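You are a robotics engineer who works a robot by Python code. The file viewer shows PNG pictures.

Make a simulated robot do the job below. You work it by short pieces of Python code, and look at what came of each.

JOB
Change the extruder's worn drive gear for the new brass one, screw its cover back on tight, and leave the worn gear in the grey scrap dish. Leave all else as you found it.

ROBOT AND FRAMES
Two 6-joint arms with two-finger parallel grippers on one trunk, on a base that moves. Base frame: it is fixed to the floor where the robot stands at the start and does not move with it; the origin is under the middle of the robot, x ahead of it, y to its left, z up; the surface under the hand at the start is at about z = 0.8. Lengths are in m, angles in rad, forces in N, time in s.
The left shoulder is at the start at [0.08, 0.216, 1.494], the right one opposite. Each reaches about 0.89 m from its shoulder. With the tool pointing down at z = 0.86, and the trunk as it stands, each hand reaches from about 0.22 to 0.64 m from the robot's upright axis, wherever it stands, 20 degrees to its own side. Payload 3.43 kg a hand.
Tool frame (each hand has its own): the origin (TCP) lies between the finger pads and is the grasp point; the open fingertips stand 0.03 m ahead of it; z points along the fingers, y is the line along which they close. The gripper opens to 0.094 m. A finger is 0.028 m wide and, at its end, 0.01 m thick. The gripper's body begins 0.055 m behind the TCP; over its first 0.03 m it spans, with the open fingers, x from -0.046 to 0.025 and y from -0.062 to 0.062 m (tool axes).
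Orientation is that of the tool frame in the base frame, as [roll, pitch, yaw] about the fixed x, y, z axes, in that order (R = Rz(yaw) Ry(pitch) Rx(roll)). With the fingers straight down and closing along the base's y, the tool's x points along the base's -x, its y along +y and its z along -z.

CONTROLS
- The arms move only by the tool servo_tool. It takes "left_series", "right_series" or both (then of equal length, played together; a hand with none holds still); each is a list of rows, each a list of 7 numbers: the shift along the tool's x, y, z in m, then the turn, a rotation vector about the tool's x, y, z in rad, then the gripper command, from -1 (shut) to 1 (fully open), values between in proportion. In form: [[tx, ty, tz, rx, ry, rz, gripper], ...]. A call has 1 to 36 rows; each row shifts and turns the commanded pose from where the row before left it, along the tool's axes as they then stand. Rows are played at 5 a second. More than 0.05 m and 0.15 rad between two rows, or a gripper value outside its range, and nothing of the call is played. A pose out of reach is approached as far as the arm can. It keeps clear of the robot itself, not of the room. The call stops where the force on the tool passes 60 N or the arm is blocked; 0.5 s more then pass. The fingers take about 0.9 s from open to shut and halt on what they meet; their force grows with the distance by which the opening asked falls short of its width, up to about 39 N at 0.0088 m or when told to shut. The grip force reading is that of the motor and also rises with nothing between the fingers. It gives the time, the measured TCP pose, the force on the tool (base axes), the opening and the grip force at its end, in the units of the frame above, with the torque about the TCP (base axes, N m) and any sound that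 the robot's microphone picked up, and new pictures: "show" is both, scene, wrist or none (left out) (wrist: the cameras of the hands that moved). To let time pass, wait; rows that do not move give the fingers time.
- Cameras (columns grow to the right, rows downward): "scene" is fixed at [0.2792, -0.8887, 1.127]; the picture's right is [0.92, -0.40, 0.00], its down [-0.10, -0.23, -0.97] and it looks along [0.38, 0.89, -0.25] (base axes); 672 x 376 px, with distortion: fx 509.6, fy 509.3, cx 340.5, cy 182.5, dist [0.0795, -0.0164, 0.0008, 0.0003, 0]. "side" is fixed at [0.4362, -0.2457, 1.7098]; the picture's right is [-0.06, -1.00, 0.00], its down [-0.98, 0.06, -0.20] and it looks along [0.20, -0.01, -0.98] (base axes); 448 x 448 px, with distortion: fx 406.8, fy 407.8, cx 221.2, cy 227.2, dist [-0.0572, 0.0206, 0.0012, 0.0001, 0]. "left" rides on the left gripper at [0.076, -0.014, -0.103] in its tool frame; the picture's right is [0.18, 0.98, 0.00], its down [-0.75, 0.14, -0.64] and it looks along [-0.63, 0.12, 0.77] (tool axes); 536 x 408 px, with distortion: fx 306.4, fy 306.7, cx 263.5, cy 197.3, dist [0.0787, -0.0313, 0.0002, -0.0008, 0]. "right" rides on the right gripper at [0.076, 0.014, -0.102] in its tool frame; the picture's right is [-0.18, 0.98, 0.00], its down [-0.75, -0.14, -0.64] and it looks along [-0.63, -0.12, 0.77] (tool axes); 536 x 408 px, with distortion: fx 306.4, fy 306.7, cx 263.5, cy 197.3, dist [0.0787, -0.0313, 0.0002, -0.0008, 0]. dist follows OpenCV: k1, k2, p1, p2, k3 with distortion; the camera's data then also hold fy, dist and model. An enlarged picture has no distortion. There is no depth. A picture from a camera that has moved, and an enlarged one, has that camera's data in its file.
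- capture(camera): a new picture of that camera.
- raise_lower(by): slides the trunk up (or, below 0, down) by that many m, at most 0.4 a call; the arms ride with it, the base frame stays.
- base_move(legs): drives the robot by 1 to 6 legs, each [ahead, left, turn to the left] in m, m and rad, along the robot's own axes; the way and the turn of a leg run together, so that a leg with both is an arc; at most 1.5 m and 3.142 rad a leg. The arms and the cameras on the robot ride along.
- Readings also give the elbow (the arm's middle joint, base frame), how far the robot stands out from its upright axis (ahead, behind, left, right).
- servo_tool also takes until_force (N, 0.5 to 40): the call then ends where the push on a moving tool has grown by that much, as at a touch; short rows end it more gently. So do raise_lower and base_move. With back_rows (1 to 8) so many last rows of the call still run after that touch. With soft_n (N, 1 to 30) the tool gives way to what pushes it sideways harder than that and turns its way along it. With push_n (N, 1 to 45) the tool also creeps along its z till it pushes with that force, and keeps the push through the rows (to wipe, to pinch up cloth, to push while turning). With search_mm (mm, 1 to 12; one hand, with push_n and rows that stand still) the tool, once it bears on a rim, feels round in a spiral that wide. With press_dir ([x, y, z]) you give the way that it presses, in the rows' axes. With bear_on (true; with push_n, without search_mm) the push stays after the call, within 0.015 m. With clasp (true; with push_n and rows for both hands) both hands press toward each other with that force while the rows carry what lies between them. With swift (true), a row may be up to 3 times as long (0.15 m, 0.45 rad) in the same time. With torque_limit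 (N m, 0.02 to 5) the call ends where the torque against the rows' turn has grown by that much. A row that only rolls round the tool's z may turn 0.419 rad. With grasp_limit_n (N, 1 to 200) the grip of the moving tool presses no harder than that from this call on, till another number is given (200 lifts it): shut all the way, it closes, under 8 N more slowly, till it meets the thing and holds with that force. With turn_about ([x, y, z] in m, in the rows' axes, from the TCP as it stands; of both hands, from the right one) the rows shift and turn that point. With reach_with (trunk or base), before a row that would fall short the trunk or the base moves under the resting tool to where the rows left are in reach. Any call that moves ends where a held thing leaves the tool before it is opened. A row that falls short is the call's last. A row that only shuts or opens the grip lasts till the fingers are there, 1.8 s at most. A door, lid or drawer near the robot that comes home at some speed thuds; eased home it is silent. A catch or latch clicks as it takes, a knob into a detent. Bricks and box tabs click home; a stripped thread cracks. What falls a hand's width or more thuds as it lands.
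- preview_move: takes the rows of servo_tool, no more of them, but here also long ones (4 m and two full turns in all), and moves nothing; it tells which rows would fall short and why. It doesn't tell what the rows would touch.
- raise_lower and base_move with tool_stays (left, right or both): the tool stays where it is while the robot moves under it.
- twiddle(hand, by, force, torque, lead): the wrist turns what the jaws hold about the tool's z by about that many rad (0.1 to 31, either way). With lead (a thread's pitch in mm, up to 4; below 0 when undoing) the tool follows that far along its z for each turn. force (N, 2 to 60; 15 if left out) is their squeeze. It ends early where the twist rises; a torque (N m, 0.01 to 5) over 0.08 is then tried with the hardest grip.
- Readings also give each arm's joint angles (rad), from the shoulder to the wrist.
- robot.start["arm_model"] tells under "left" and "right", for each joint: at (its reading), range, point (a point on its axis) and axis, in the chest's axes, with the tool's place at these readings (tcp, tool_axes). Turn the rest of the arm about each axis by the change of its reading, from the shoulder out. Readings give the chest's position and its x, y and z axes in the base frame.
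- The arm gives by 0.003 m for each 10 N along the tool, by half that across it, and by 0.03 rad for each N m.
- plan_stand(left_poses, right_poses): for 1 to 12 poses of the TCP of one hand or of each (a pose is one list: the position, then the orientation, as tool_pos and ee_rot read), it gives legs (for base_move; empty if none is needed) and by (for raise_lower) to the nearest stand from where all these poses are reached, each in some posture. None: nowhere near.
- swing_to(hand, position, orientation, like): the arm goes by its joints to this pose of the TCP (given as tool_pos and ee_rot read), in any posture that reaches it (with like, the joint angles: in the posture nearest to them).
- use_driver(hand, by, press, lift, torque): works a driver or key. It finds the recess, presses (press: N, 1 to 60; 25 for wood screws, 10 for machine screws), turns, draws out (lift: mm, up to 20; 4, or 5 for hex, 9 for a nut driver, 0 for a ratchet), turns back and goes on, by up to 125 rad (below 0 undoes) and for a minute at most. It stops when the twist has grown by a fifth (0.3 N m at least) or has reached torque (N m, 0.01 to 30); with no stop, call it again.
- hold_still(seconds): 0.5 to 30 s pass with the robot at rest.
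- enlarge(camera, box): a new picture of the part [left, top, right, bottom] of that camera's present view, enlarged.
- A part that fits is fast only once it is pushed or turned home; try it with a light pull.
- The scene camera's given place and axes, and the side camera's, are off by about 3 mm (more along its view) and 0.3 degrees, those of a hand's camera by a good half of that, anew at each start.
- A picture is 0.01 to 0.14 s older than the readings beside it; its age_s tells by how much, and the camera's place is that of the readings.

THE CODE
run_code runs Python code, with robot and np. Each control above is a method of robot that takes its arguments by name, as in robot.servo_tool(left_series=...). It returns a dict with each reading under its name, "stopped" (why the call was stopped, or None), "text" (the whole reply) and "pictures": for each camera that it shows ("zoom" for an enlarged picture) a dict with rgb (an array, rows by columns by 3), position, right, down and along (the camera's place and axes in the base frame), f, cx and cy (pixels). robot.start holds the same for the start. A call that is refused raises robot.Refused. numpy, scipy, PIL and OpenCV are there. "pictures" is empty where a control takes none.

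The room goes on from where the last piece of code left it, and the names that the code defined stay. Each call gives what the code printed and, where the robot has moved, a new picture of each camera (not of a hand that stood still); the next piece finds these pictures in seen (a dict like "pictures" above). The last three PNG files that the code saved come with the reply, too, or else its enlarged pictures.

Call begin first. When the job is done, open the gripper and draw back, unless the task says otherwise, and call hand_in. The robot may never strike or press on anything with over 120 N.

Request:
begin()

```text
The code runs in /workdir/runs/start0.
t: 0.0
left_tool_pos: [0.5536, 0.0429, 1.0854]
left_ee_rot: [3.141, 0.001, 3.141]
left_wrist_force: [0.4, -0.8, 0.0]
left_torque: [0.02, -0.03, 0.02]
left_opening: 0.0942
left_gripper_force: 0.0
left_joint angles: [-0.349, 0.476, 0.0, 1.536, 0.0, -2.011, 0.349]
left_elbow: [0.2676, 0.1484, 1.1902]
right_tool_pos: [0.4611, -0.4402, 1.0181]
right_ee_rot: [-3.14, 0.0, 3.141]
right_wrist_force: [-0.1, -0.2, -0.2]
right_torque: [0.01, 0.0, 0.02]
right_opening: 0.094
right_gripper_force: 0.0
right_joint angles: [0.532, 0.265, 0.0, 1.644, 0.0, -1.909, -0.532]
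right_elbow: [0.1929, -0.2808, 1.1527]
trunk travel left (down, up): [-0.825, 0.015]
robot x, y, heading: [0.0003, -0.0013, 0.001]
stands out: [0.603, 0.332, 0.305, 0.502]
chest position: [-0.0005, 0.0001, 1.4923]
chest axes: [[1.0, 0.0, -0.0002], [0.0, 1.0, 0.0001], [0.0002, -0.0001, 1.0]]
at 0 s; pictures: scene, right, left, side
```

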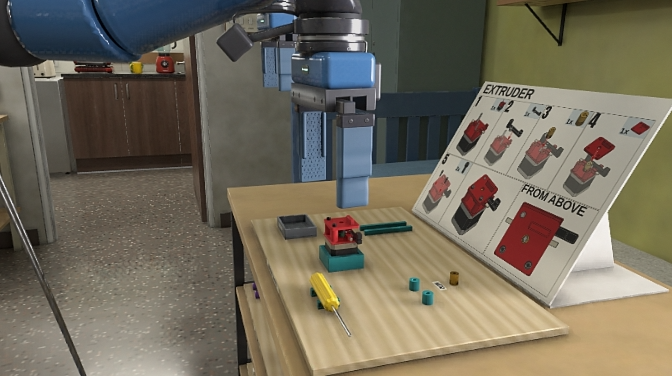

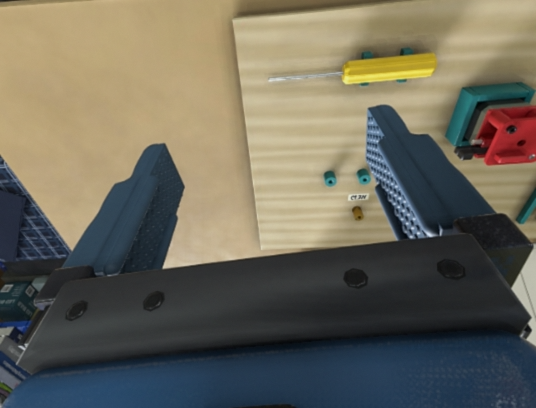

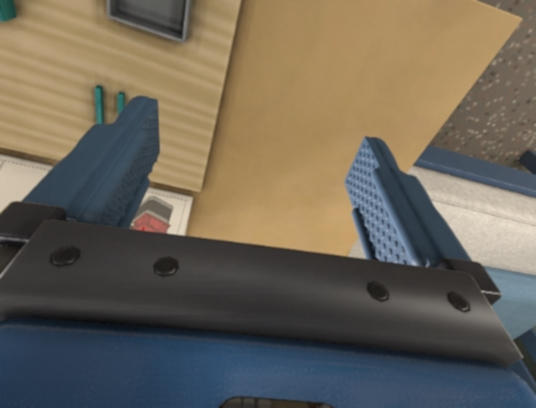

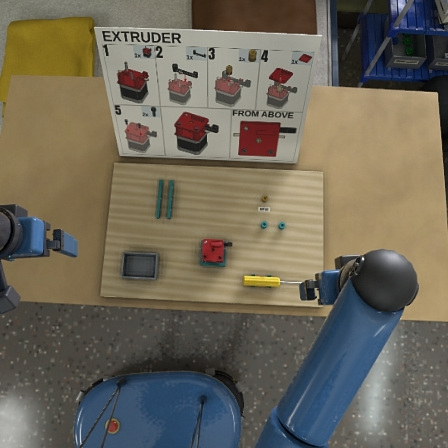

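```python
from PIL import Image
def save(p,name):
    Image.fromarray(np.asarray(p['rgb']).astype(np.uint8)).save(name)
r=robot.enlarge(camera='side',box=[90,20,210,110]); save(r['pictures']['zoom'],'a.png')
r=robot.enlarge(camera='side',box=[200,20,330,110]); save(r['pictures']['zoom'],'b.png')
r=robot.enlarge(camera='side',box=[100,90,320,170]); save(r['pictures']['zoom'],'c.png')
print(r['text'])
print(robot.start.keys())
print(robot.start['arm_model'])
```

```text
2.01 times; it has an f, cx and cy of its own
dict_keys(['stopped', 'text', 't', 'left_tool_pos', 'left_ee_rot', 'left_wrist_force', 'left_torque', 'left_opening', 'left_gripper_force', 'left_joint angles', 'left_elbow', 'right_tool_pos', 'right_ee_rot', 'right_wrist_force', 'right_torque', 'right_opening', 'right_gripper_force', 'right_joint angles', 'right_elbow', 'trunk travel left (down, up)', 'robot x, y, heading', 'stands out', 'chest position', 'chest axes', 'pictures', 'arm_model'])
{'left': {'at': [-0.34854, 0.47613, 0.0, 1.53519, 0.0, -2.0101, 0.34854], 'range': [[-1.8675, 1.8675], [-1.15192, 2.16421], [0.0, 0.0], [0.03491, 2.56563], [-2.86234, 2.86234], [-2.00713, 2.00713], [-3.00197, 3.00197]], 'point': [[0.0796, 0.2158, 0.1021], [0.0796, 0.2158, 0.0002], [0.1265, 0.1987, -0.0964], [0.2668, 0.1478, -0.3049], [0.368, 0.111, -0.295], [0.5515, 0.0443, -0.2029], [0.5516, 0.0442, -0.2729]], 'axis': [[-0.0002, 0.0001, 1.0], [-0.3416, -0.9399, 0.0], [0.0, 0.0, 0.0], [-0.3416, -0.9399, 0.0], [-0.85, 0.3089, -0.4267], [-0.3415, -0.9399, 0.0], [-0.0015, 0.0005, 1.0]], 'slides': [False, False, False, False, False, False, False], 'tcp': [0.5518, 0.0442, -0.4079], 'tool_axes': [[-1.0, 0.0001, -0.0015], [0.0001, 1.0, -0.0005], [0.0015, -0.0005, -1.0]]}, 'right': {'at': [0.53233, 0.26599, 0.0, 1.64358, 0.0, -1.90974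, -0.53215], 'range': [[-1.8675, 1.8675], [-1.15192, 2.16421], [0.0, 0.0], [0.03491, 2.56563], [-2.86234, 2.86234], [-2.00713, 2.00713], [-3.00197, 3.00197]], 'point': [[0.0796, -0.2155, 0.1021], [0.0796, -0.2155, 0.0002], [0.1043, -0.23, -0.1046], [0.1926, -0.282, -0.3397], [0.2858, -0.3369, -0.3408], [0.4612, -0.4403, -0.2689], [0.4613, -0.4403, -0.3389]], 'axis': [[0.0002, -0.0001, -1.0], [-0.5075, -0.8616, -0.0001], [0.0, 0.0, 0.0], [-0.5075, -0.8616, -0.0001], [0.8126, -0.4786, 0.3327], [-0.5075, -0.8616, 0.0], [0.0002, -0.0001, -1.0]], 'slides': [False, False, False, False, False, False, False], 'tcp': [0.4613, -0.4403, -0.4739], 'tool_axes': [[-1.0, 0.0001, -0.0002], [0.0001, 1.0, -0.0001], [0.0002, -0.0001, -1.0]]}}
at 0 s; pictures: a.png, b.png, c.png
```

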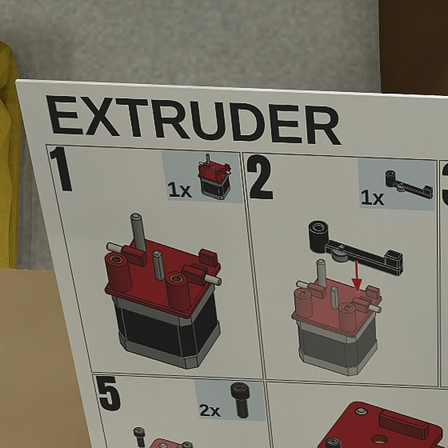

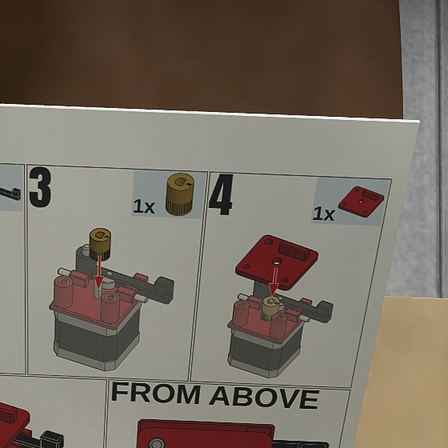

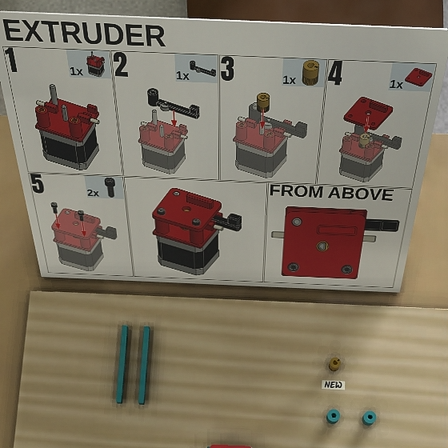

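```python
def zoom(cam,box,name,scale=2):
    r=robot.enlarge(camera=cam,box=box); p=r['pictures']['zoom']
    im=Image.fromarray(np.asarray(p['rgb']).astype(np.uint8))
    if scale!=1: im=im.resize((int(im.width*scale),int(im.height*scale)),Image.LANCZOS)
    im.save(name); return p
zoom('side',[106,92,180,166],'a.png');zoom('side',[160,95,234,169],'b.png');zoom('side',[226,95,300,169],'c.png')
```

```text
at 0 s; pictures: a.png, b.png, c.png
```

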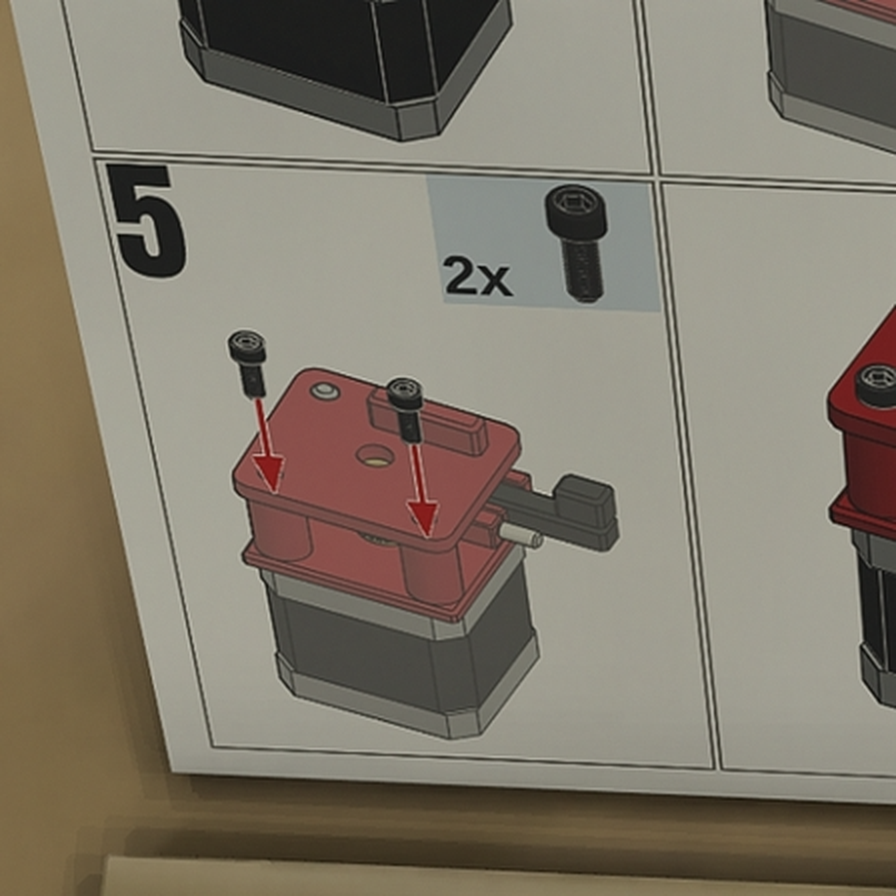

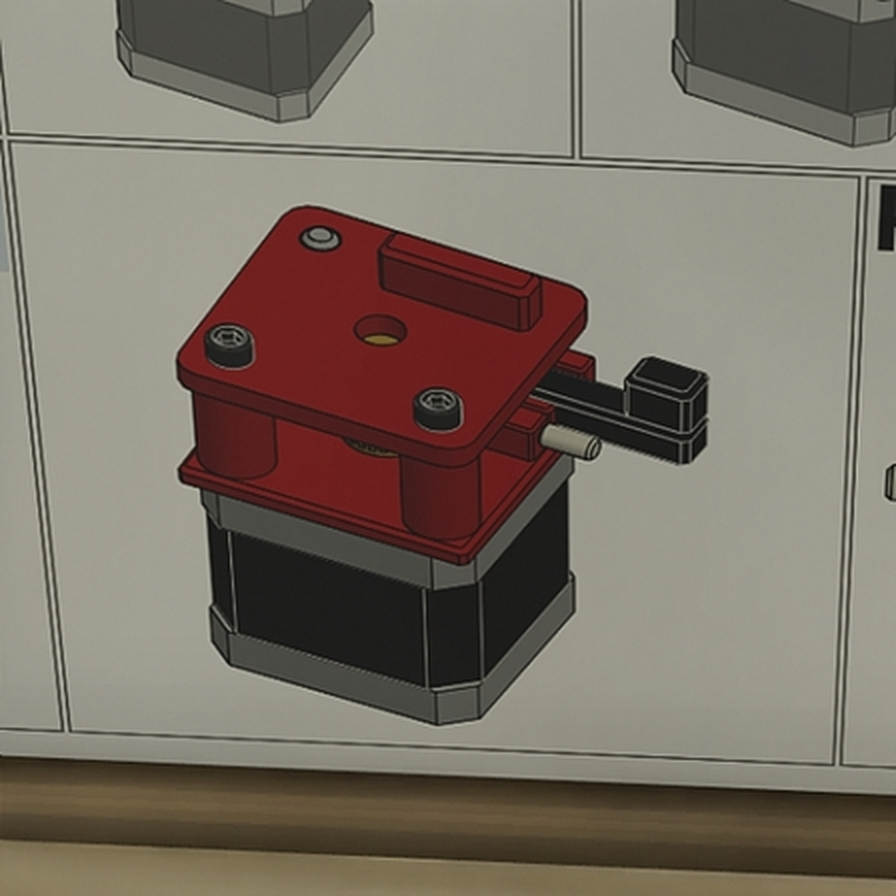

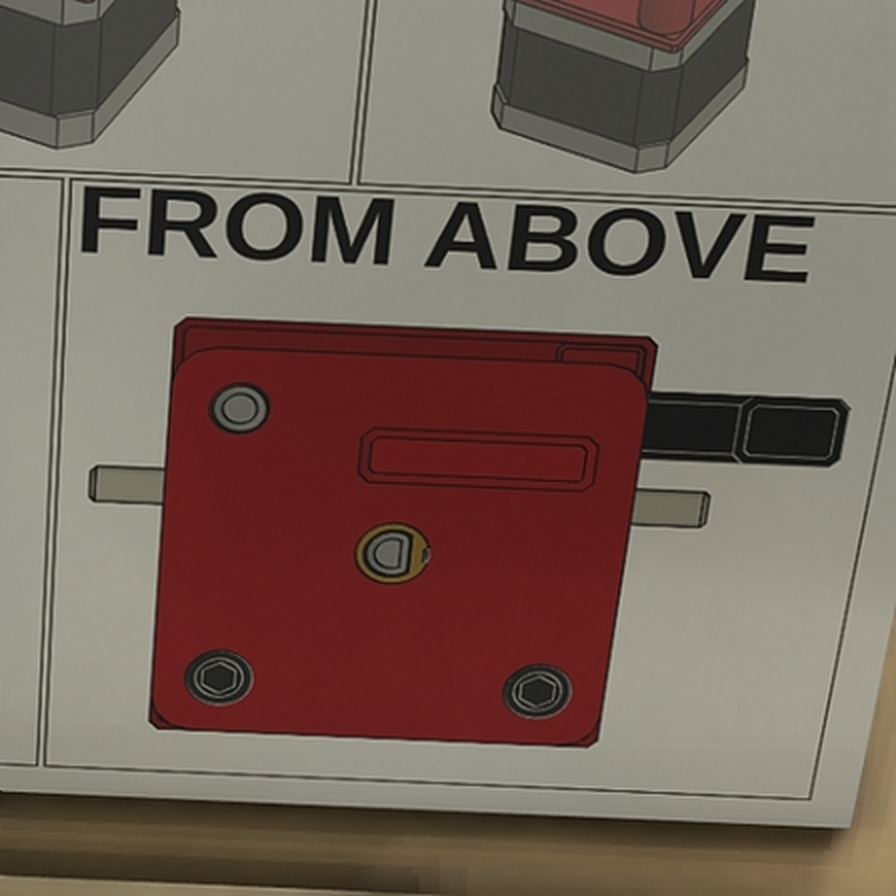

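```python
z1=zoom('side',[178,215,252,289],'a.png');z2=zoom('side',[235,180,309,254],'b.png');z3=zoom('scene',[295,200,407,275],'c.png',1.5)
```

```text
at 0 s; pictures: a.png, b.png, c.png
```

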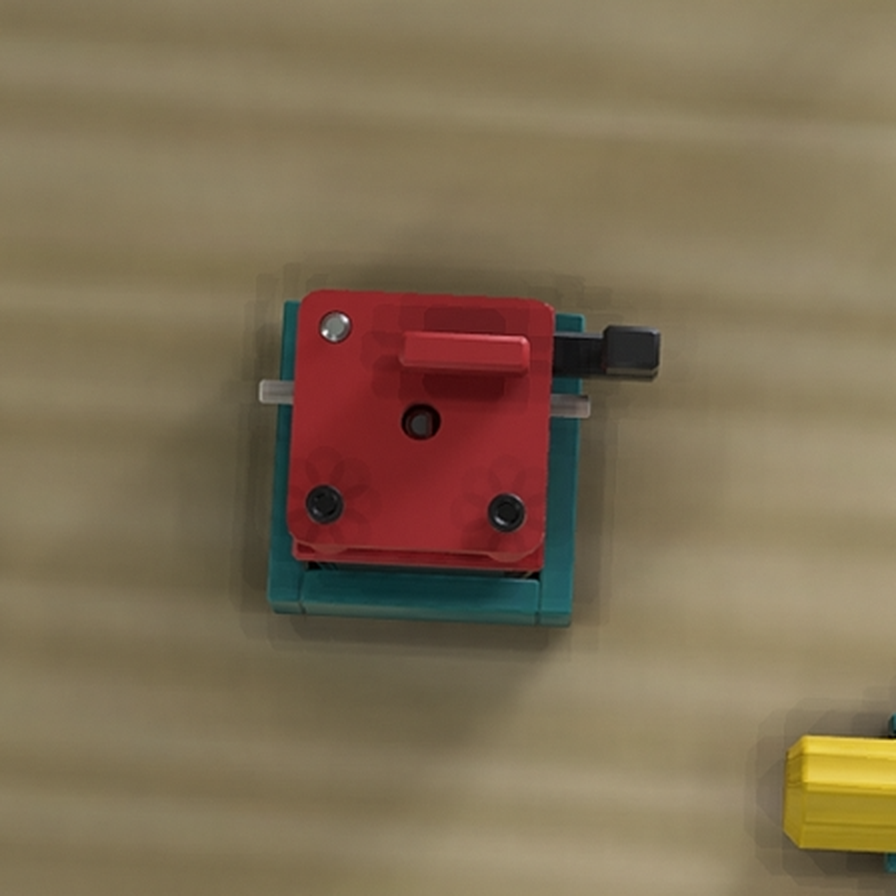

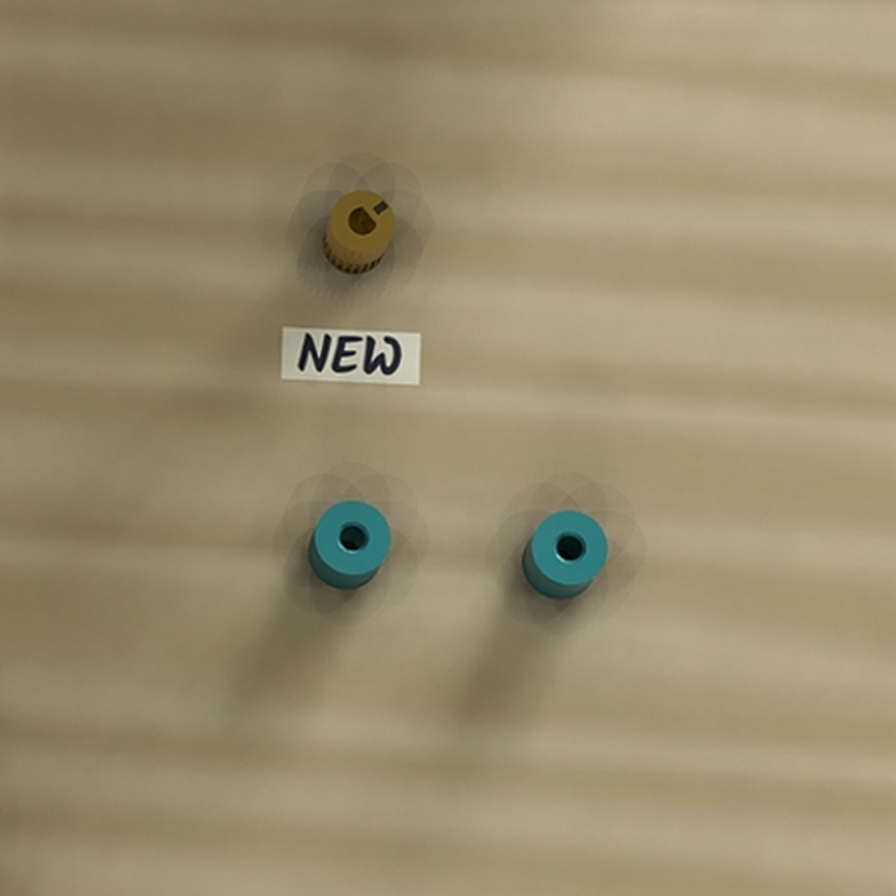

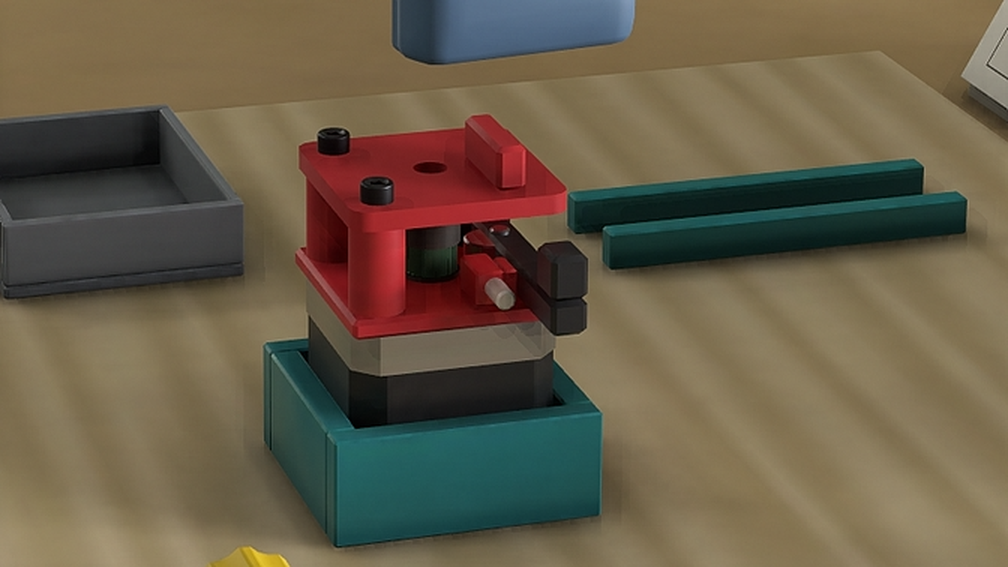

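```python
zoom('scene',[280,260,400,345],'a.png',1.5);zoom('scene',[390,255,480,315],'b.png',1.5);zoom('side',[205,42,279,116],'c.png')
```

```text
at 0 s; pictures: a.png, b.png, c.png
```

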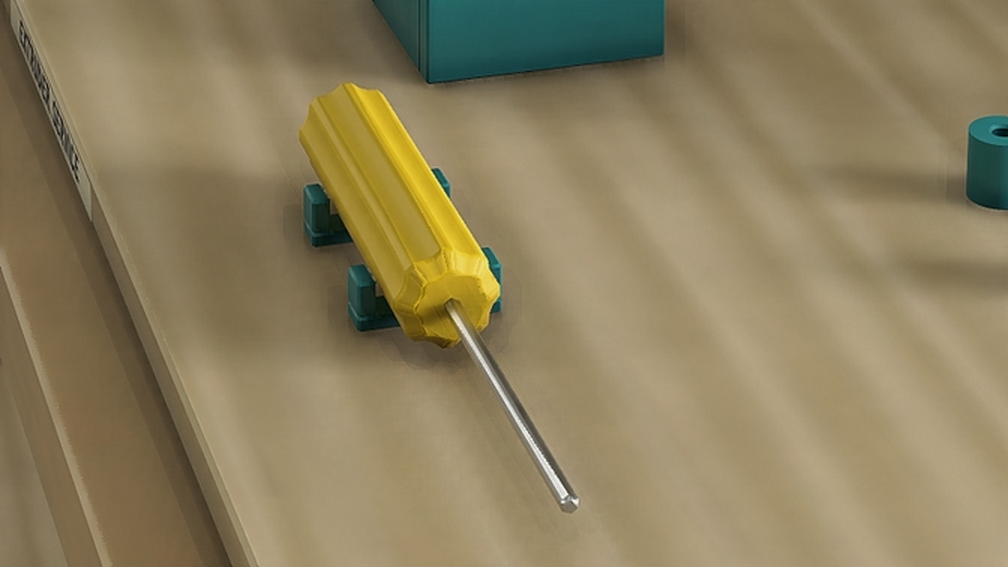

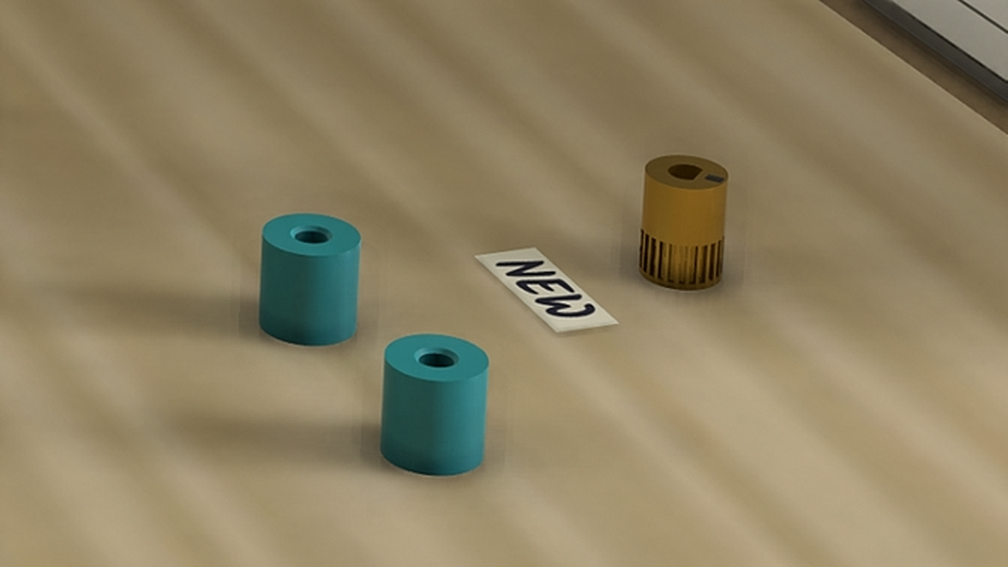

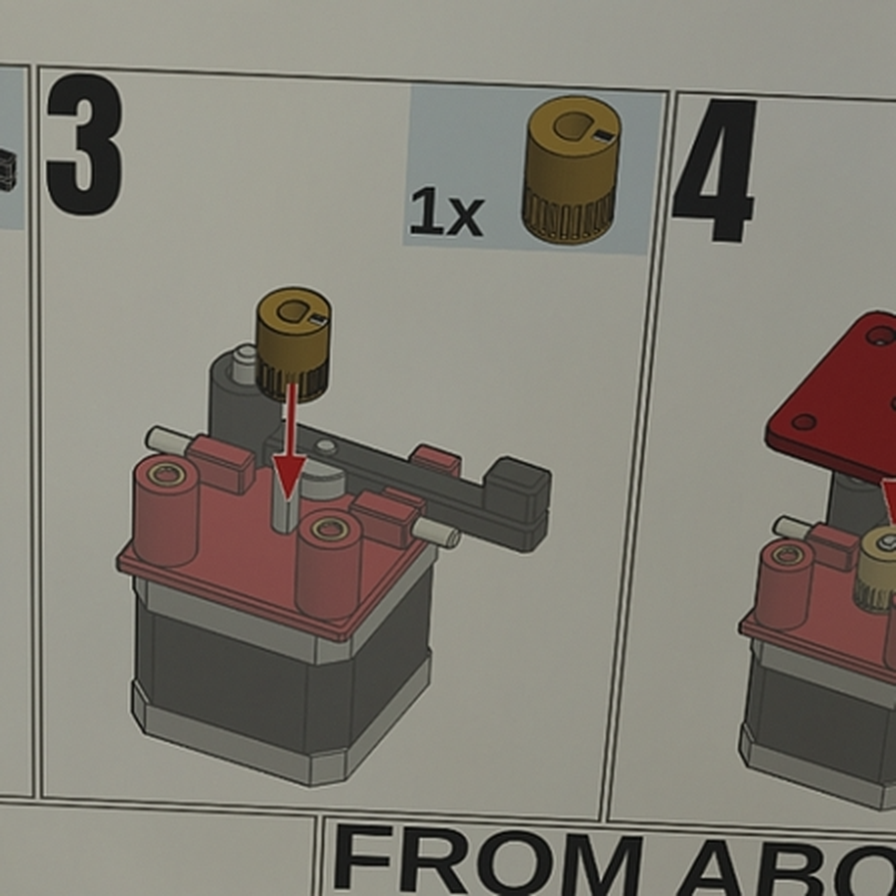

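```python
zoom('side',[96,40,170,114],'a.png');zoom('side',[145,42,219,116],'b.png');zoom('side',[250,44,324,118],'c.png')
```

```text
at 0 s; pictures: a.png, b.png, c.png
```

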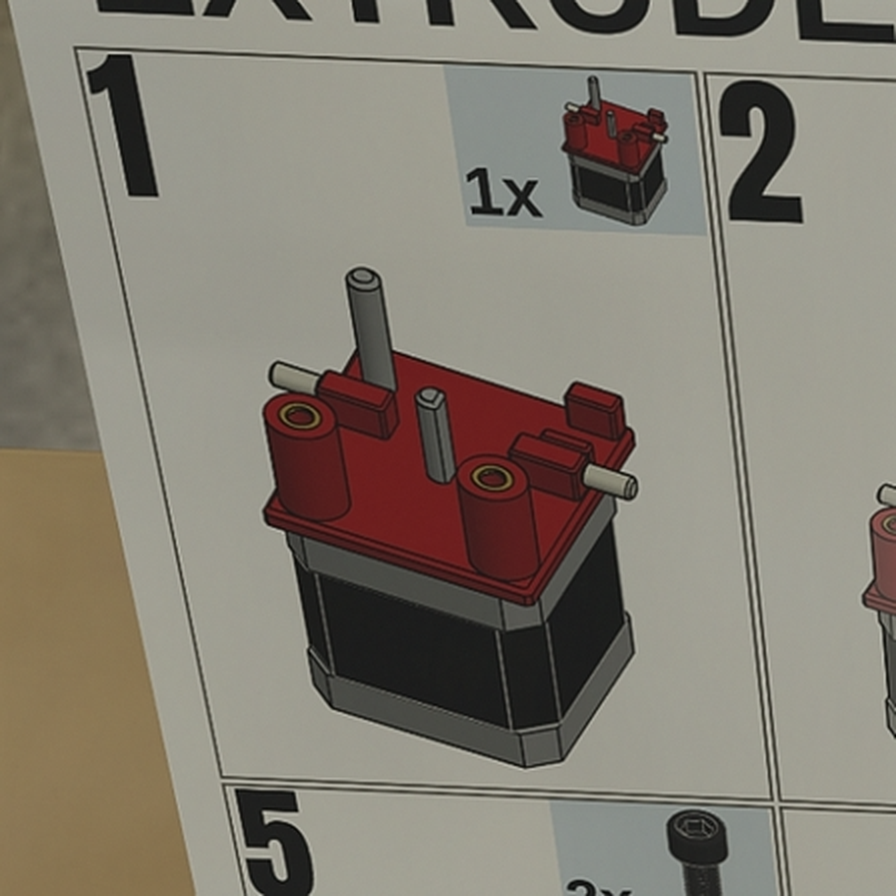

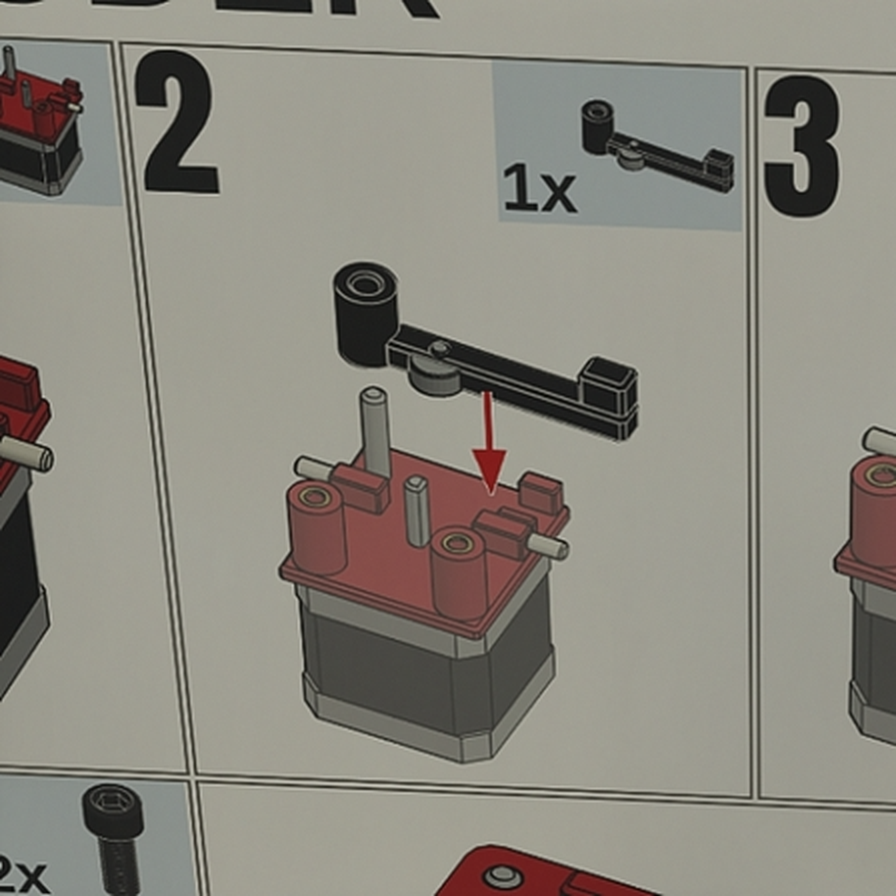

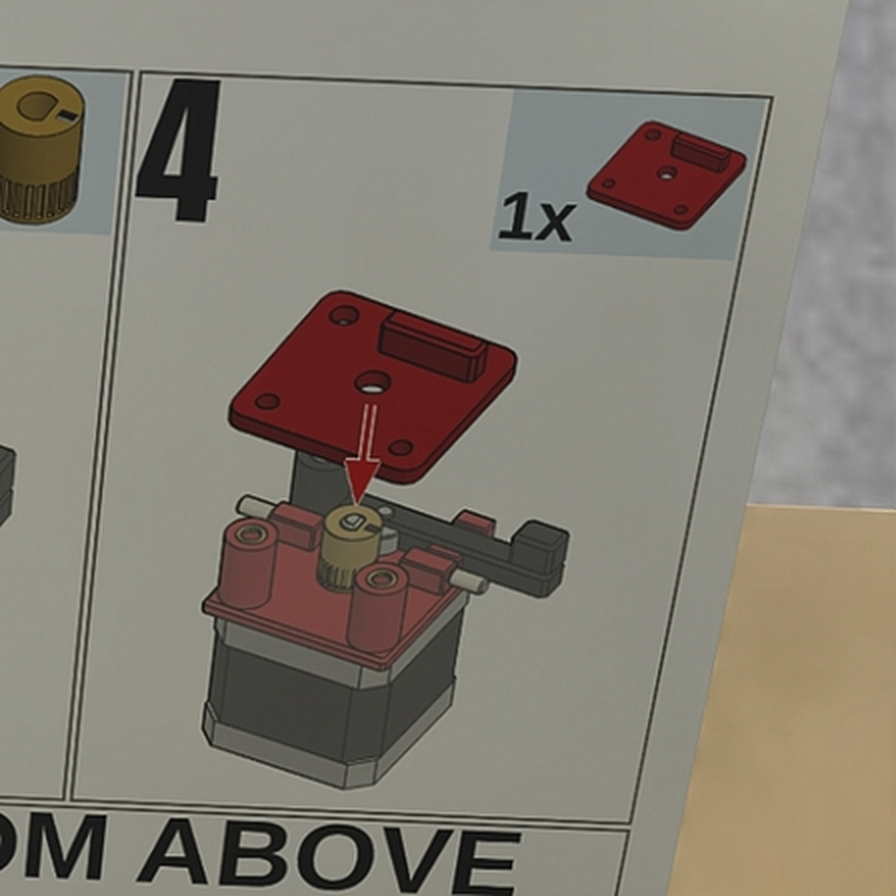

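```python
import cv2, time
from scipy.spatial.transform import Rotation as Rot
np.set_printoptions(precision=4,suppress=True,linewidth=160)
for k,p in robot.start['pictures'].items():
    print(k,{a:(b if a!='rgb' else np.shape(b)) for a,b in p.items()})
print({a:(b if a!='rgb' else np.shape(b)) for a,b in z1.items()})
def ray(p,u,v):
    fx=p['f']; fy=p.get('fy',fx) or fx
    d=p.get('dist',None)
    if d is not None and np.any(d):
        K=np.array([[fx,0,p['cx']],[0,fy,p['cy']],[0,0,1.]])
        x,y=cv2.undistortPoints(np.array([[[u,v]]],float),K,np.array(d,float))[0,0]
    else:
        x=(u-p['cx'])/fx; y=(v-p['cy'])/fy
    dd=np.array(p['right'])*x+np.array(p['down'])*y+np.array(p['along'])
    return np.array(p['position'],float),dd/np.linalg.norm(dd)
def proj(p,X):
    X=np.asarray(X,float)-np.array(p['position'])
    c=np.array([X@np.array(p['right']),X@np.array(p['down']),X@np.array(p['along'])])
    fx=p['f']; fy=p.get('fy',fx) or fx
    d=p.get('dist',None)
    K=np.array([[fx,0,p['cx']],[0,fy,p['cy']],[0,0,1.]])
    return cv2.projectPoints(c.reshape(1,3),np.zeros(3),np.zeros(3),K,np.array(d if d is not None else [0]*5,float))[0].ravel()
def onz(p,u,v,z):
    o,d=ray(p,u,v); return o+d*(z-o[2])/d[2]
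def tri(*rays):
    A=np.zeros((3,3));b=np.zeros(3)
    for o,d in rays:
        M=np.eye(3)-np.outer(d,d);A+=M;b+=M@o
    X=np.linalg.solve(A,b)
    return X,[float(np.linalg.norm((np.eye(3)-np.outer(d,d))@(X-o))) for o,d in rays]
def sc(u,s): return (u+0.5)/s-0.5
for n,a,b in [('screwL',(324,503),(333,133)),('screwR',(507,512),(377,183)),('hole',(421,422),(430,167))]:
    print(n,tri(ray(z1,sc(a[0],2),sc(a[1],2)),ray(z3,sc(b[0],1.5),sc(b[1],1.5))))
z4=robot.enlarge(camera='scene',box=[390,255,480,315])['pictures']['zoom']
for n,a,b in [('gear',(362,220),(686,171)),('h1',(353,537),(311,234)),('h2',(570,547),(437,357)),('label',(283,327),(535,248))]:
    print(n,tri(ray(z2,sc(a[0],2),sc(a[1],2)),ray(z4,sc(b[0],1.5),sc(b[1],1.5))))
```

```text
scene {'position': array([ 0.2792, -0.8887,  1.127 ]), 'right': array([ 0.9186, -0.3952,  0.    ]), 'down': array([-0.0991, -0.2303, -0.9681]), 'along': array([ 0.3826,  0.8893, -0.2507]), 'f': 509.6, 'cx': 340.5, 'cy': 182.5, 'fy': 509.3, 'dist': array([ 0.0795, -0.0164,  0.0008,  0.0003,  0.    ]), 'model': 'radial', 'age_s': 0.039, 'rgb': (376, 672, 3)}
right {'position': array([ 0.3865, -0.4265,  1.1205]), 'right': array([0.1835, 0.983 , 0.0008]), 'down': array([ 0.7534, -0.1411,  0.6423]), 'along': array([ 0.6315, -0.1172, -0.7664]), 'f': 306.4, 'cx': 263.5, 'cy': 197.3, 'fy': 306.7, 'dist': array([ 0.0787, -0.0313,  0.0002, -0.0008,  0.    ]), 'model': 'radial', 'age_s': 0.023, 'rgb': (408, 536, 3)}
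left {'position': array([0.4758, 0.0291, 1.1873]), 'right': array([-0.1854,  0.9826, -0.0007]), 'down': array([0.753 , 0.1426, 0.6422]), 'along': array([ 0.6312,  0.1186, -0.7665]), 'f': 306.4, 'cx': 263.5, 'cy': 197.3, 'fy': 306.7, 'dist': array([ 0.0787, -0.0313,  0.0002, -0.0008,  0.    ]), 'model': 'radial', 'age_s': 0.038, 'rgb': (408, 536, 3)}
side {'position': array([ 0.4362, -0.2457,  1.7098]), 'right': array([-0.0595, -0.9982,  0.    ]), 'down': array([-0.9782,  0.0583, -0.1991]), 'along': array([ 0.1988, -0.0118, -0.98  ]), 'f': 406.8, 'cx': 221.2, 'cy': 227.2, 'fy': 407.8, 'dist': array([-0.0572,  0.0206,  0.0012,  0.0001,  0.    ]), 'model': 'radial', 'age_s': 0.031, 'rgb': (448, 448, 3)}
{'position': array([ 0.4362, -0.2457,  1.7098]), 'right': array([-0.0595, -0.9982,  0.    ]), 'down': array([-0.9782,  0.0583, -0.1991]), 'along': array([ 0.1988, -0.0118, -0.98  ]), 'f': 2459.5, 'cx': 261.6, 'cy': 74.2, 'age_s': 0.031, 'rgb': (448, 448, 3)}
screwL (array([ 0.546 , -0.219 ,  0.8863]), [0.0015618570442021281, 0.0015618570442021717])
screwR (array([ 0.5426, -0.2496,  0.8862]), [0.00153417987590508, 0.0015341798759049043])
hole (array([ 0.5593, -0.236 ,  0.8828]), [0.0016168423189233392, 0.0016168423189230894])
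gear (array([ 0.6752, -0.3581,  0.833 ]), [0.0005757899459921856, 0.0005757899459923961])
h1 (array([ 0.6161, -0.3518,  0.8314]), [0.0008142094774401639, 0.0008142094774404957])
h2 (array([ 0.6117, -0.3912,  0.8315]), [0.0007163329273027405, 0.0007163329273026566])
label (array([ 0.6597, -0.3436,  0.8175]), [0.0007398364804154296, 0.0007398364804153113])
at 0 s; pictures: 017_zoom.png
```

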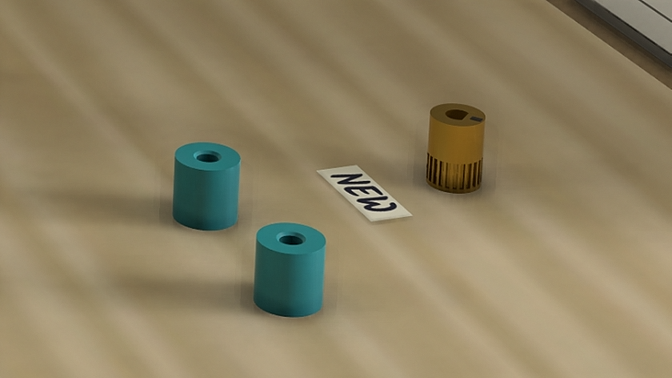

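```python
S={'r':robot.start,'g':{'left':1.0,'right':1.0}}
def upd(r):
    if 'left_tool_pos' in r: S['r']=r
    return r
def pose(h,r=None):
    r=r or S['r']
    return np.array(r[h+'_tool_pos'],float),Rot.from_euler('xyz',r[h+'_ee_rot']).as_matrix()
def Rdown(yaw_deg=0):
    # yaw 0: tool x along base -x (camera on the robot's side); positive = ccw from above
    return Rot.from_euler('z',np.radians(yaw_deg)).as_matrix()@np.diag([-1.,1,-1])
def gcmd(w): return float(np.clip(w/0.094*2-1,-1,1))
def mkrows(p0,R0,p1,R1,g,step=0.03,astep=0.12,nmin=1):
    rv=Rot.from_matrix(R0.T@R1).as_rotvec(); d=np.asarray(p1)-p0
    n=int(max(nmin,np.ceil(np.linalg.norm(d)/step),np.ceil(np.linalg.norm(rv)/astep)))
    rows=[];R=R0.copy();dR=Rot.from_rotvec(rv/n).as_matrix()
    for i in range(n):
        rows.append([*map(float,R.T@d/n),*map(float,rv/n),g]);R=R@dR
    return rows
def rep(h,r=None):
    r=r or S['r']
    print(h,'t',r['t'],'pos',np.array(r[h+'_tool_pos']),'rot',np.array(r[h+'_ee_rot']),'F',np.array(r[h+'_wrist_force']),'T',np.array(r[h+'_torque']),'open',r[h+'_opening'],'gf',r[h+'_gripper_force'],'stop',r['stopped'])
def servo(h,rows,**kw):
    for i in range(0,len(rows),36):
        r=upd(robot.servo_tool(**{h+'_series':rows[i:i+36]},**kw))
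        S['g'][h]=rows[min(i+36,len(rows))-1][6]
        if r['stopped']: print('STOPPED',r['stopped']);break
    return r
def move(h,p=None,R=None,g=None,step=0.03,astep=0.12,nmin=1,quiet=False,**kw):
    p0,R0=pose(h)
    p=p0 if p is None else np.array(p,float); R=R0 if R is None else R
    g=S['g'][h] if g is None else g
    r=servo(h,mkrows(p0,R0,p,R,g,step,astep,nmin),**kw)
    if not quiet: rep(h)
    return r
def prev(h,p,R):
    p0,R0=pose(h)
    r=robot.preview_move(**{h+'_series':mkrows(p0,R0,np.array(p,float),R,S['g'][h],0.1,0.4)}); print(r['text'][:700])
r=upd(robot.base_move(legs=[[0.04,-0.18,0]])); print(r['text'])
```

```text
t: 2.2
left_tool_pos: [0.5921, -0.138, 1.0851]
left_ee_rot: [3.139, -0.001, 3.14]
left_wrist_force: [0.1, -0.7, 0.5]
left_torque: [-0.01, 0.04, 0.0]
left_opening: 0.0942
left_gripper_force: 0.0
left_joint angles: [-0.349, 0.476, 0.0, 1.534, 0.0, -2.011, 0.349]
left_elbow: [0.3095, -0.0361, 1.1889]
right_tool_pos: [0.5008, -0.6244, 1.0176]
right_ee_rot: [3.141, -0.001, 3.14]
right_wrist_force: [0.0, 0.2, 0.2]
right_torque: [0.04, 0.01, 0.0]
right_opening: 0.094
right_gripper_force: 0.0
right_joint angles: [0.532, 0.265, 0.0, 1.642, 0.0, -1.909, -0.532]
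right_elbow: [0.2331, -0.4623, 1.1561]
trunk travel left (down, up): [-0.825, 0.015]
robot x, y, heading: [0.0391, -0.183, -0.002]
stands out: [0.603, 0.375, 0.33, 0.504]
chest position: [0.041, -0.1837, 1.4937]
chest axes: [[1.0, -0.0022, -0.0008], [0.0022, 1.0, 0.0019], [0.0008, -0.0019, 1.0]]
at 2 s; pictures: scene, right, left, side
```

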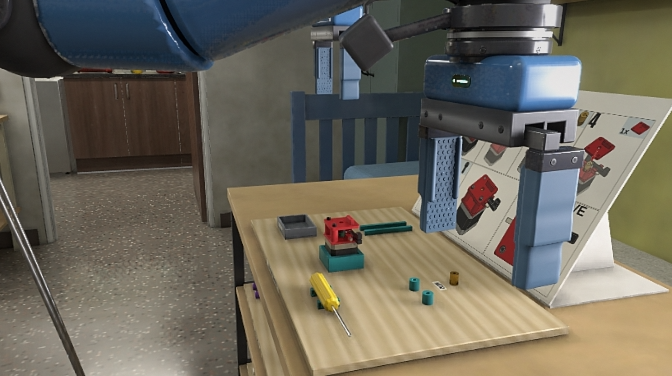

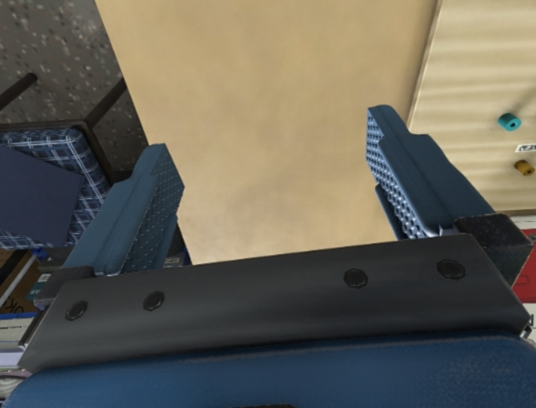

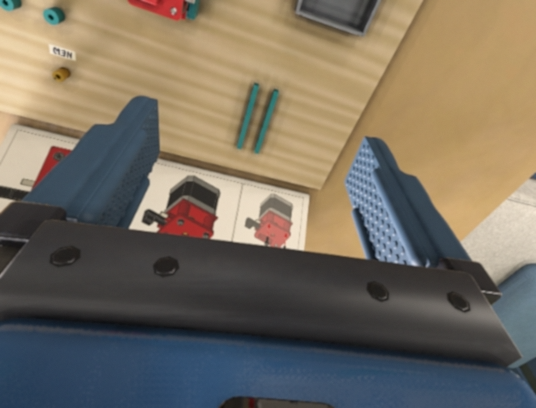

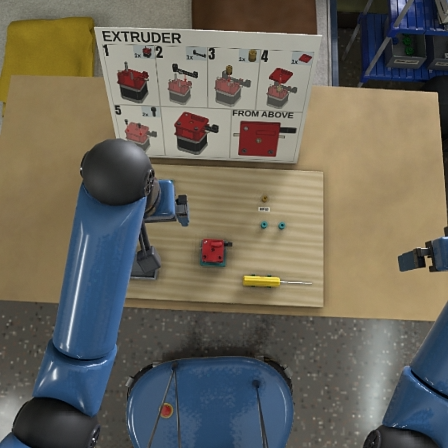

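```python
C={}
for h in ['left','right']:
    p,R=pose(h); C[h]=[p,Rdown(0)]
LOG={'left':[],'right':[]}
def go(h,p=None,R=None,g=None,step=0.03,astep=0.12,nmin=1,quiet=False,**kw):
    p0,R0=C[h]
    p=p0.copy() if p is None else np.array(p,float); R=R0 if R is None else R
    g=S['g'][h] if g is None else g
    r=servo(h,mkrows(p0,R0,p,R,g,step,astep,nmin),**kw)
    pm,Rm=pose(h)
    if r['stopped']: C[h]=[pm,Rm]
    else: C[h]=[p,R]
    e=(pm-p)*1000; er=Rot.from_matrix(Rm@R.T).as_rotvec()*1000
    LOG[h].append((p,R,pm,Rm))
    if not quiet: print(h,'t',r['t'],'pos',pm,'err mm',e.round(1),'mrad',er.round(0),'F',np.array(r[h+'_wrist_force']),'op',r[h+'_opening'],'gf',r[h+'_gripper_force'],r['stopped'])
    return r
go('left',[0.50,0.10,1.06])
go('right',[0.53,-0.24,1.0])
for i in range(3):
    go('right',[0.535,-0.24,1.0]);go('right',[0.53,-0.24,1.0])
print(S['r']['text'])
```

```text
left t 2.8 pos [ 0.5891 -0.1287  1.0817] err mm [  89.1 -228.7   21.7] mrad [ 1.  1. -2.] F [ 0.7  0.  -0.3] op 0.0942 gf 0.1 None
right t 5.9 pos [ 0.5279 -0.2324  0.9989] err mm [-2.1  7.6 -1.1] mrad [-1.  0. -3.] F [0.6 0.2 0.4] op 0.094 gf 0.1 None
right t 7.2 pos [ 0.5344 -0.2359  1.0006] err mm [-0.6  4.1  0.6] mrad [ 2.  2. -1.] F [0.6 0.4 0.8] op 0.094 gf 0.0 None
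right t 7.9 pos [ 0.5295 -0.2352  1.0007] err mm [-0.5  4.8  0.7] mrad [ 2. -0. -1.] F [-0.1 -0.2  0. ] op 0.094 gf 0.0 None
right t 8.7 pos [ 0.5334 -0.2365  1.0002] err mm [-1.6  3.5  0.2] mrad [ 2. -0. -1.] F [0.6 0.4 0.1] op 0.094 gf 0.2 None
right t 9.4 pos [ 0.5282 -0.2353  1.0017] err mm [-1.8  4.7  1.7] mrad [ 2. -0. -1.] F [0.8 0.1 0.6] op 0.094 gf 0.1 None
right t 9.9 pos [ 0.5333 -0.2368  1.0003] err mm [-1.7  3.2  0.3] mrad [ 2.  2. -1.] F [-1.2 -0.9  0.3] op 0.094 gf 0.0 None
right t 10.4 pos [ 0.5284 -0.2358  1.0007] err mm [-1.6  4.2  0.7] mrad [ 2. -0. -1.] F [0.1 0.2 0.3] op 0.094 gf 0.0 None
t: 10.4
left_tool_pos: [0.5889, -0.1286, 1.0827]
left_ee_rot: [3.141, -0.001, 3.14]
left_wrist_force: [-0.3, 0.3, 0.1]
left_torque: [0.03, 0.0, 0.01]
left_opening: 0.0942
left_gripper_force: 0.0
left_joint angles: [-0.335, 0.459, 0.0, 1.553, 0.0, -2.012, 0.335]
left_elbow: [0.3038, -0.0267, 1.1842]
right_tool_pos: [0.5284, -0.2358, 1.0007]
right_ee_rot: [3.14, 0.0, 3.141]
right_wrist_force: [0.1, 0.2, 0.3]
right_torque: [0.0, 0.03, 0.03]
right_opening: 0.094
right_gripper_force: 0.0
right_joint angles: [-0.372, 0.246, 0.0, 1.613, 0.0, -1.859, 0.372]
right_elbow: [0.2379, -0.3509, 1.15]
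right joints allow a turn about the tool's z of: [2.618, -3.316]
trunk travel left (down, up): [-0.825, 0.015]
robot x, y, heading: [0.039, -0.1826, -0.002]
stands out: [0.599, 0.375, 0.329, 0.331]
chest position: [0.0391, -0.1802, 1.4941]
chest axes: [[1.0, -0.0018, -0.0001], [0.0018, 1.0, 0.0], [0.0001, 0.0, 1.0]]
at 10 s; pictures: scene, right, left, side
```

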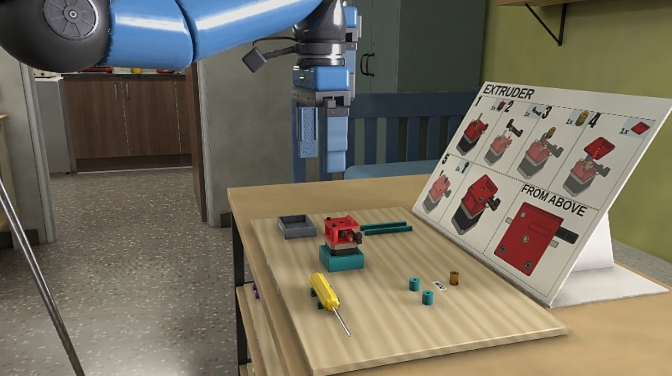

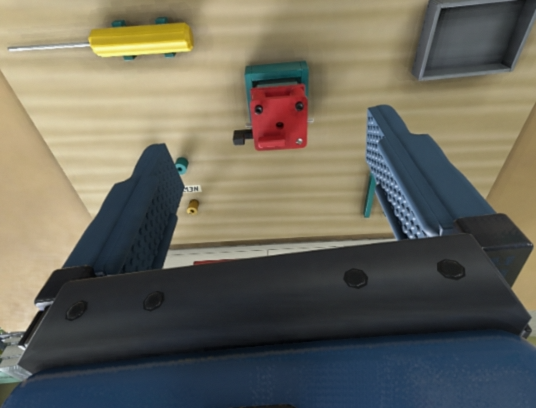

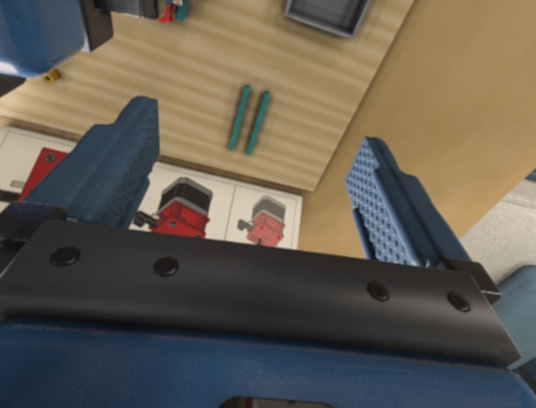

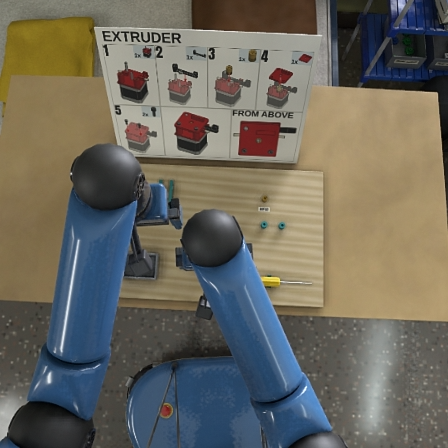

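```python
STD=('t:','left_','right_','trunk travel','robot x','stands out','chest ')
def extra(r):
    return ' | '.join(l for l in r['text'].split('\n') if not l.startswith(STD) and 'joints allow a turn' not in l)
def sync(h):
    pm,Rm=pose(h); C[h]=[pm,Rm]
def go(h,p=None,R=None,g=None,step=0.03,astep=0.12,nmin=1,quiet=False,tol=0.012,**kw):
    p0,R0=C[h]
    p=p0.copy() if p is None else np.array(p,float); R=R0 if R is None else R
    g=S['g'][h] if g is None else g
    r=servo(h,mkrows(p0,R0,p,R,g,step,astep,nmin),**kw)
    pm,Rm=pose(h)
    e=(pm-p)*1000; er=Rot.from_matrix(Rm@R.T).as_rotvec()*1000
    bad=np.linalg.norm(e)>tol*1000 or np.linalg.norm(er)>50
    if r['stopped'] or bad: C[h]=[pm,Rm]
    else: C[h]=[p,R]
    LOG[h].append((p,R,pm,Rm))
    x=extra(r)
    if not quiet or bad or x: print(h,'t',r['t'],'pos',pm,'err',e.round(1),'mrad',er.round(0),'F',np.array(r[h+'_wrist_force']),'op',r[h+'_opening'],'gf',r[h+'_gripper_force'],x)
    if bad and not kw.get('until_force') and not kw.get('push_n'): raise RuntimeError('fell short')
    return r
sync('left');sync('right')
prev('left',[0.59,-0.10,1.05],Rdown(0))
go('left',[0.59,-0.10,1.05],Rdown(0))
prev('left',[0.55,0.15,1.03],Rdown(0))
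go('left',[0.55,0.15,1.03],Rdown(0))
print(S['r']['text'])
```

```text
every row is in reach
left t 11.5 pos [ 0.5894 -0.101   1.0493] err [-0.6 -1.  -0.7] mrad [ 1. -1. -2.] F [ 0.3  0.3 -0.1] op 0.0942 gf 0.1 
every row is in reach
left t 13.8 pos [0.5502 0.1488 1.0313] err [ 0.2 -1.2  1.3] mrad [-2. -2. -2.] F [-0.6  0.2  0.3] op 0.0942 gf 0.0 
t: 13.8
left_tool_pos: [0.5502, 0.1488, 1.0313]
left_ee_rot: [-3.14, 0.002, 3.14]
left_wrist_force: [-0.6, 0.2, 0.3]
left_torque: [0.0, 0.01, 0.0]
left_opening: 0.0942
left_gripper_force: 0.0
left_joint angles: [0.26, 0.281, 0.0, 1.662, 0.003, -1.943, -0.26]
left_elbow: [0.2531, 0.0702, 1.1566]
right_tool_pos: [0.5287, -0.2353, 1.0007]
right_ee_rot: [3.14, 0.0, 3.141]
right_wrist_force: [-0.8, 0.3, -0.8]
right_torque: [0.0, 0.0, 0.0]
right_opening: 0.094
right_gripper_force: 0.1
right_joint angles: [-0.37, 0.246, 0.0, 1.613, 0.0, -1.859, 0.37]
right_elbow: [0.2379, -0.3509, 1.15]
left joints allow a turn about the tool's z of: [2.618, -3.142]
trunk travel left (down, up): [-0.825, 0.015]
robot x, y, heading: [0.039, -0.1826, -0.002]
stands out: [0.558, 0.375, 0.393, 0.331]
chest position: [0.04, -0.1796, 1.4942]
chest axes: [[1.0, -0.0019, -0.0002], [0.0019, 1.0, -0.0006], [0.0002, 0.0006, 1.0]]
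at 14 s; pictures: scene, left, side
```

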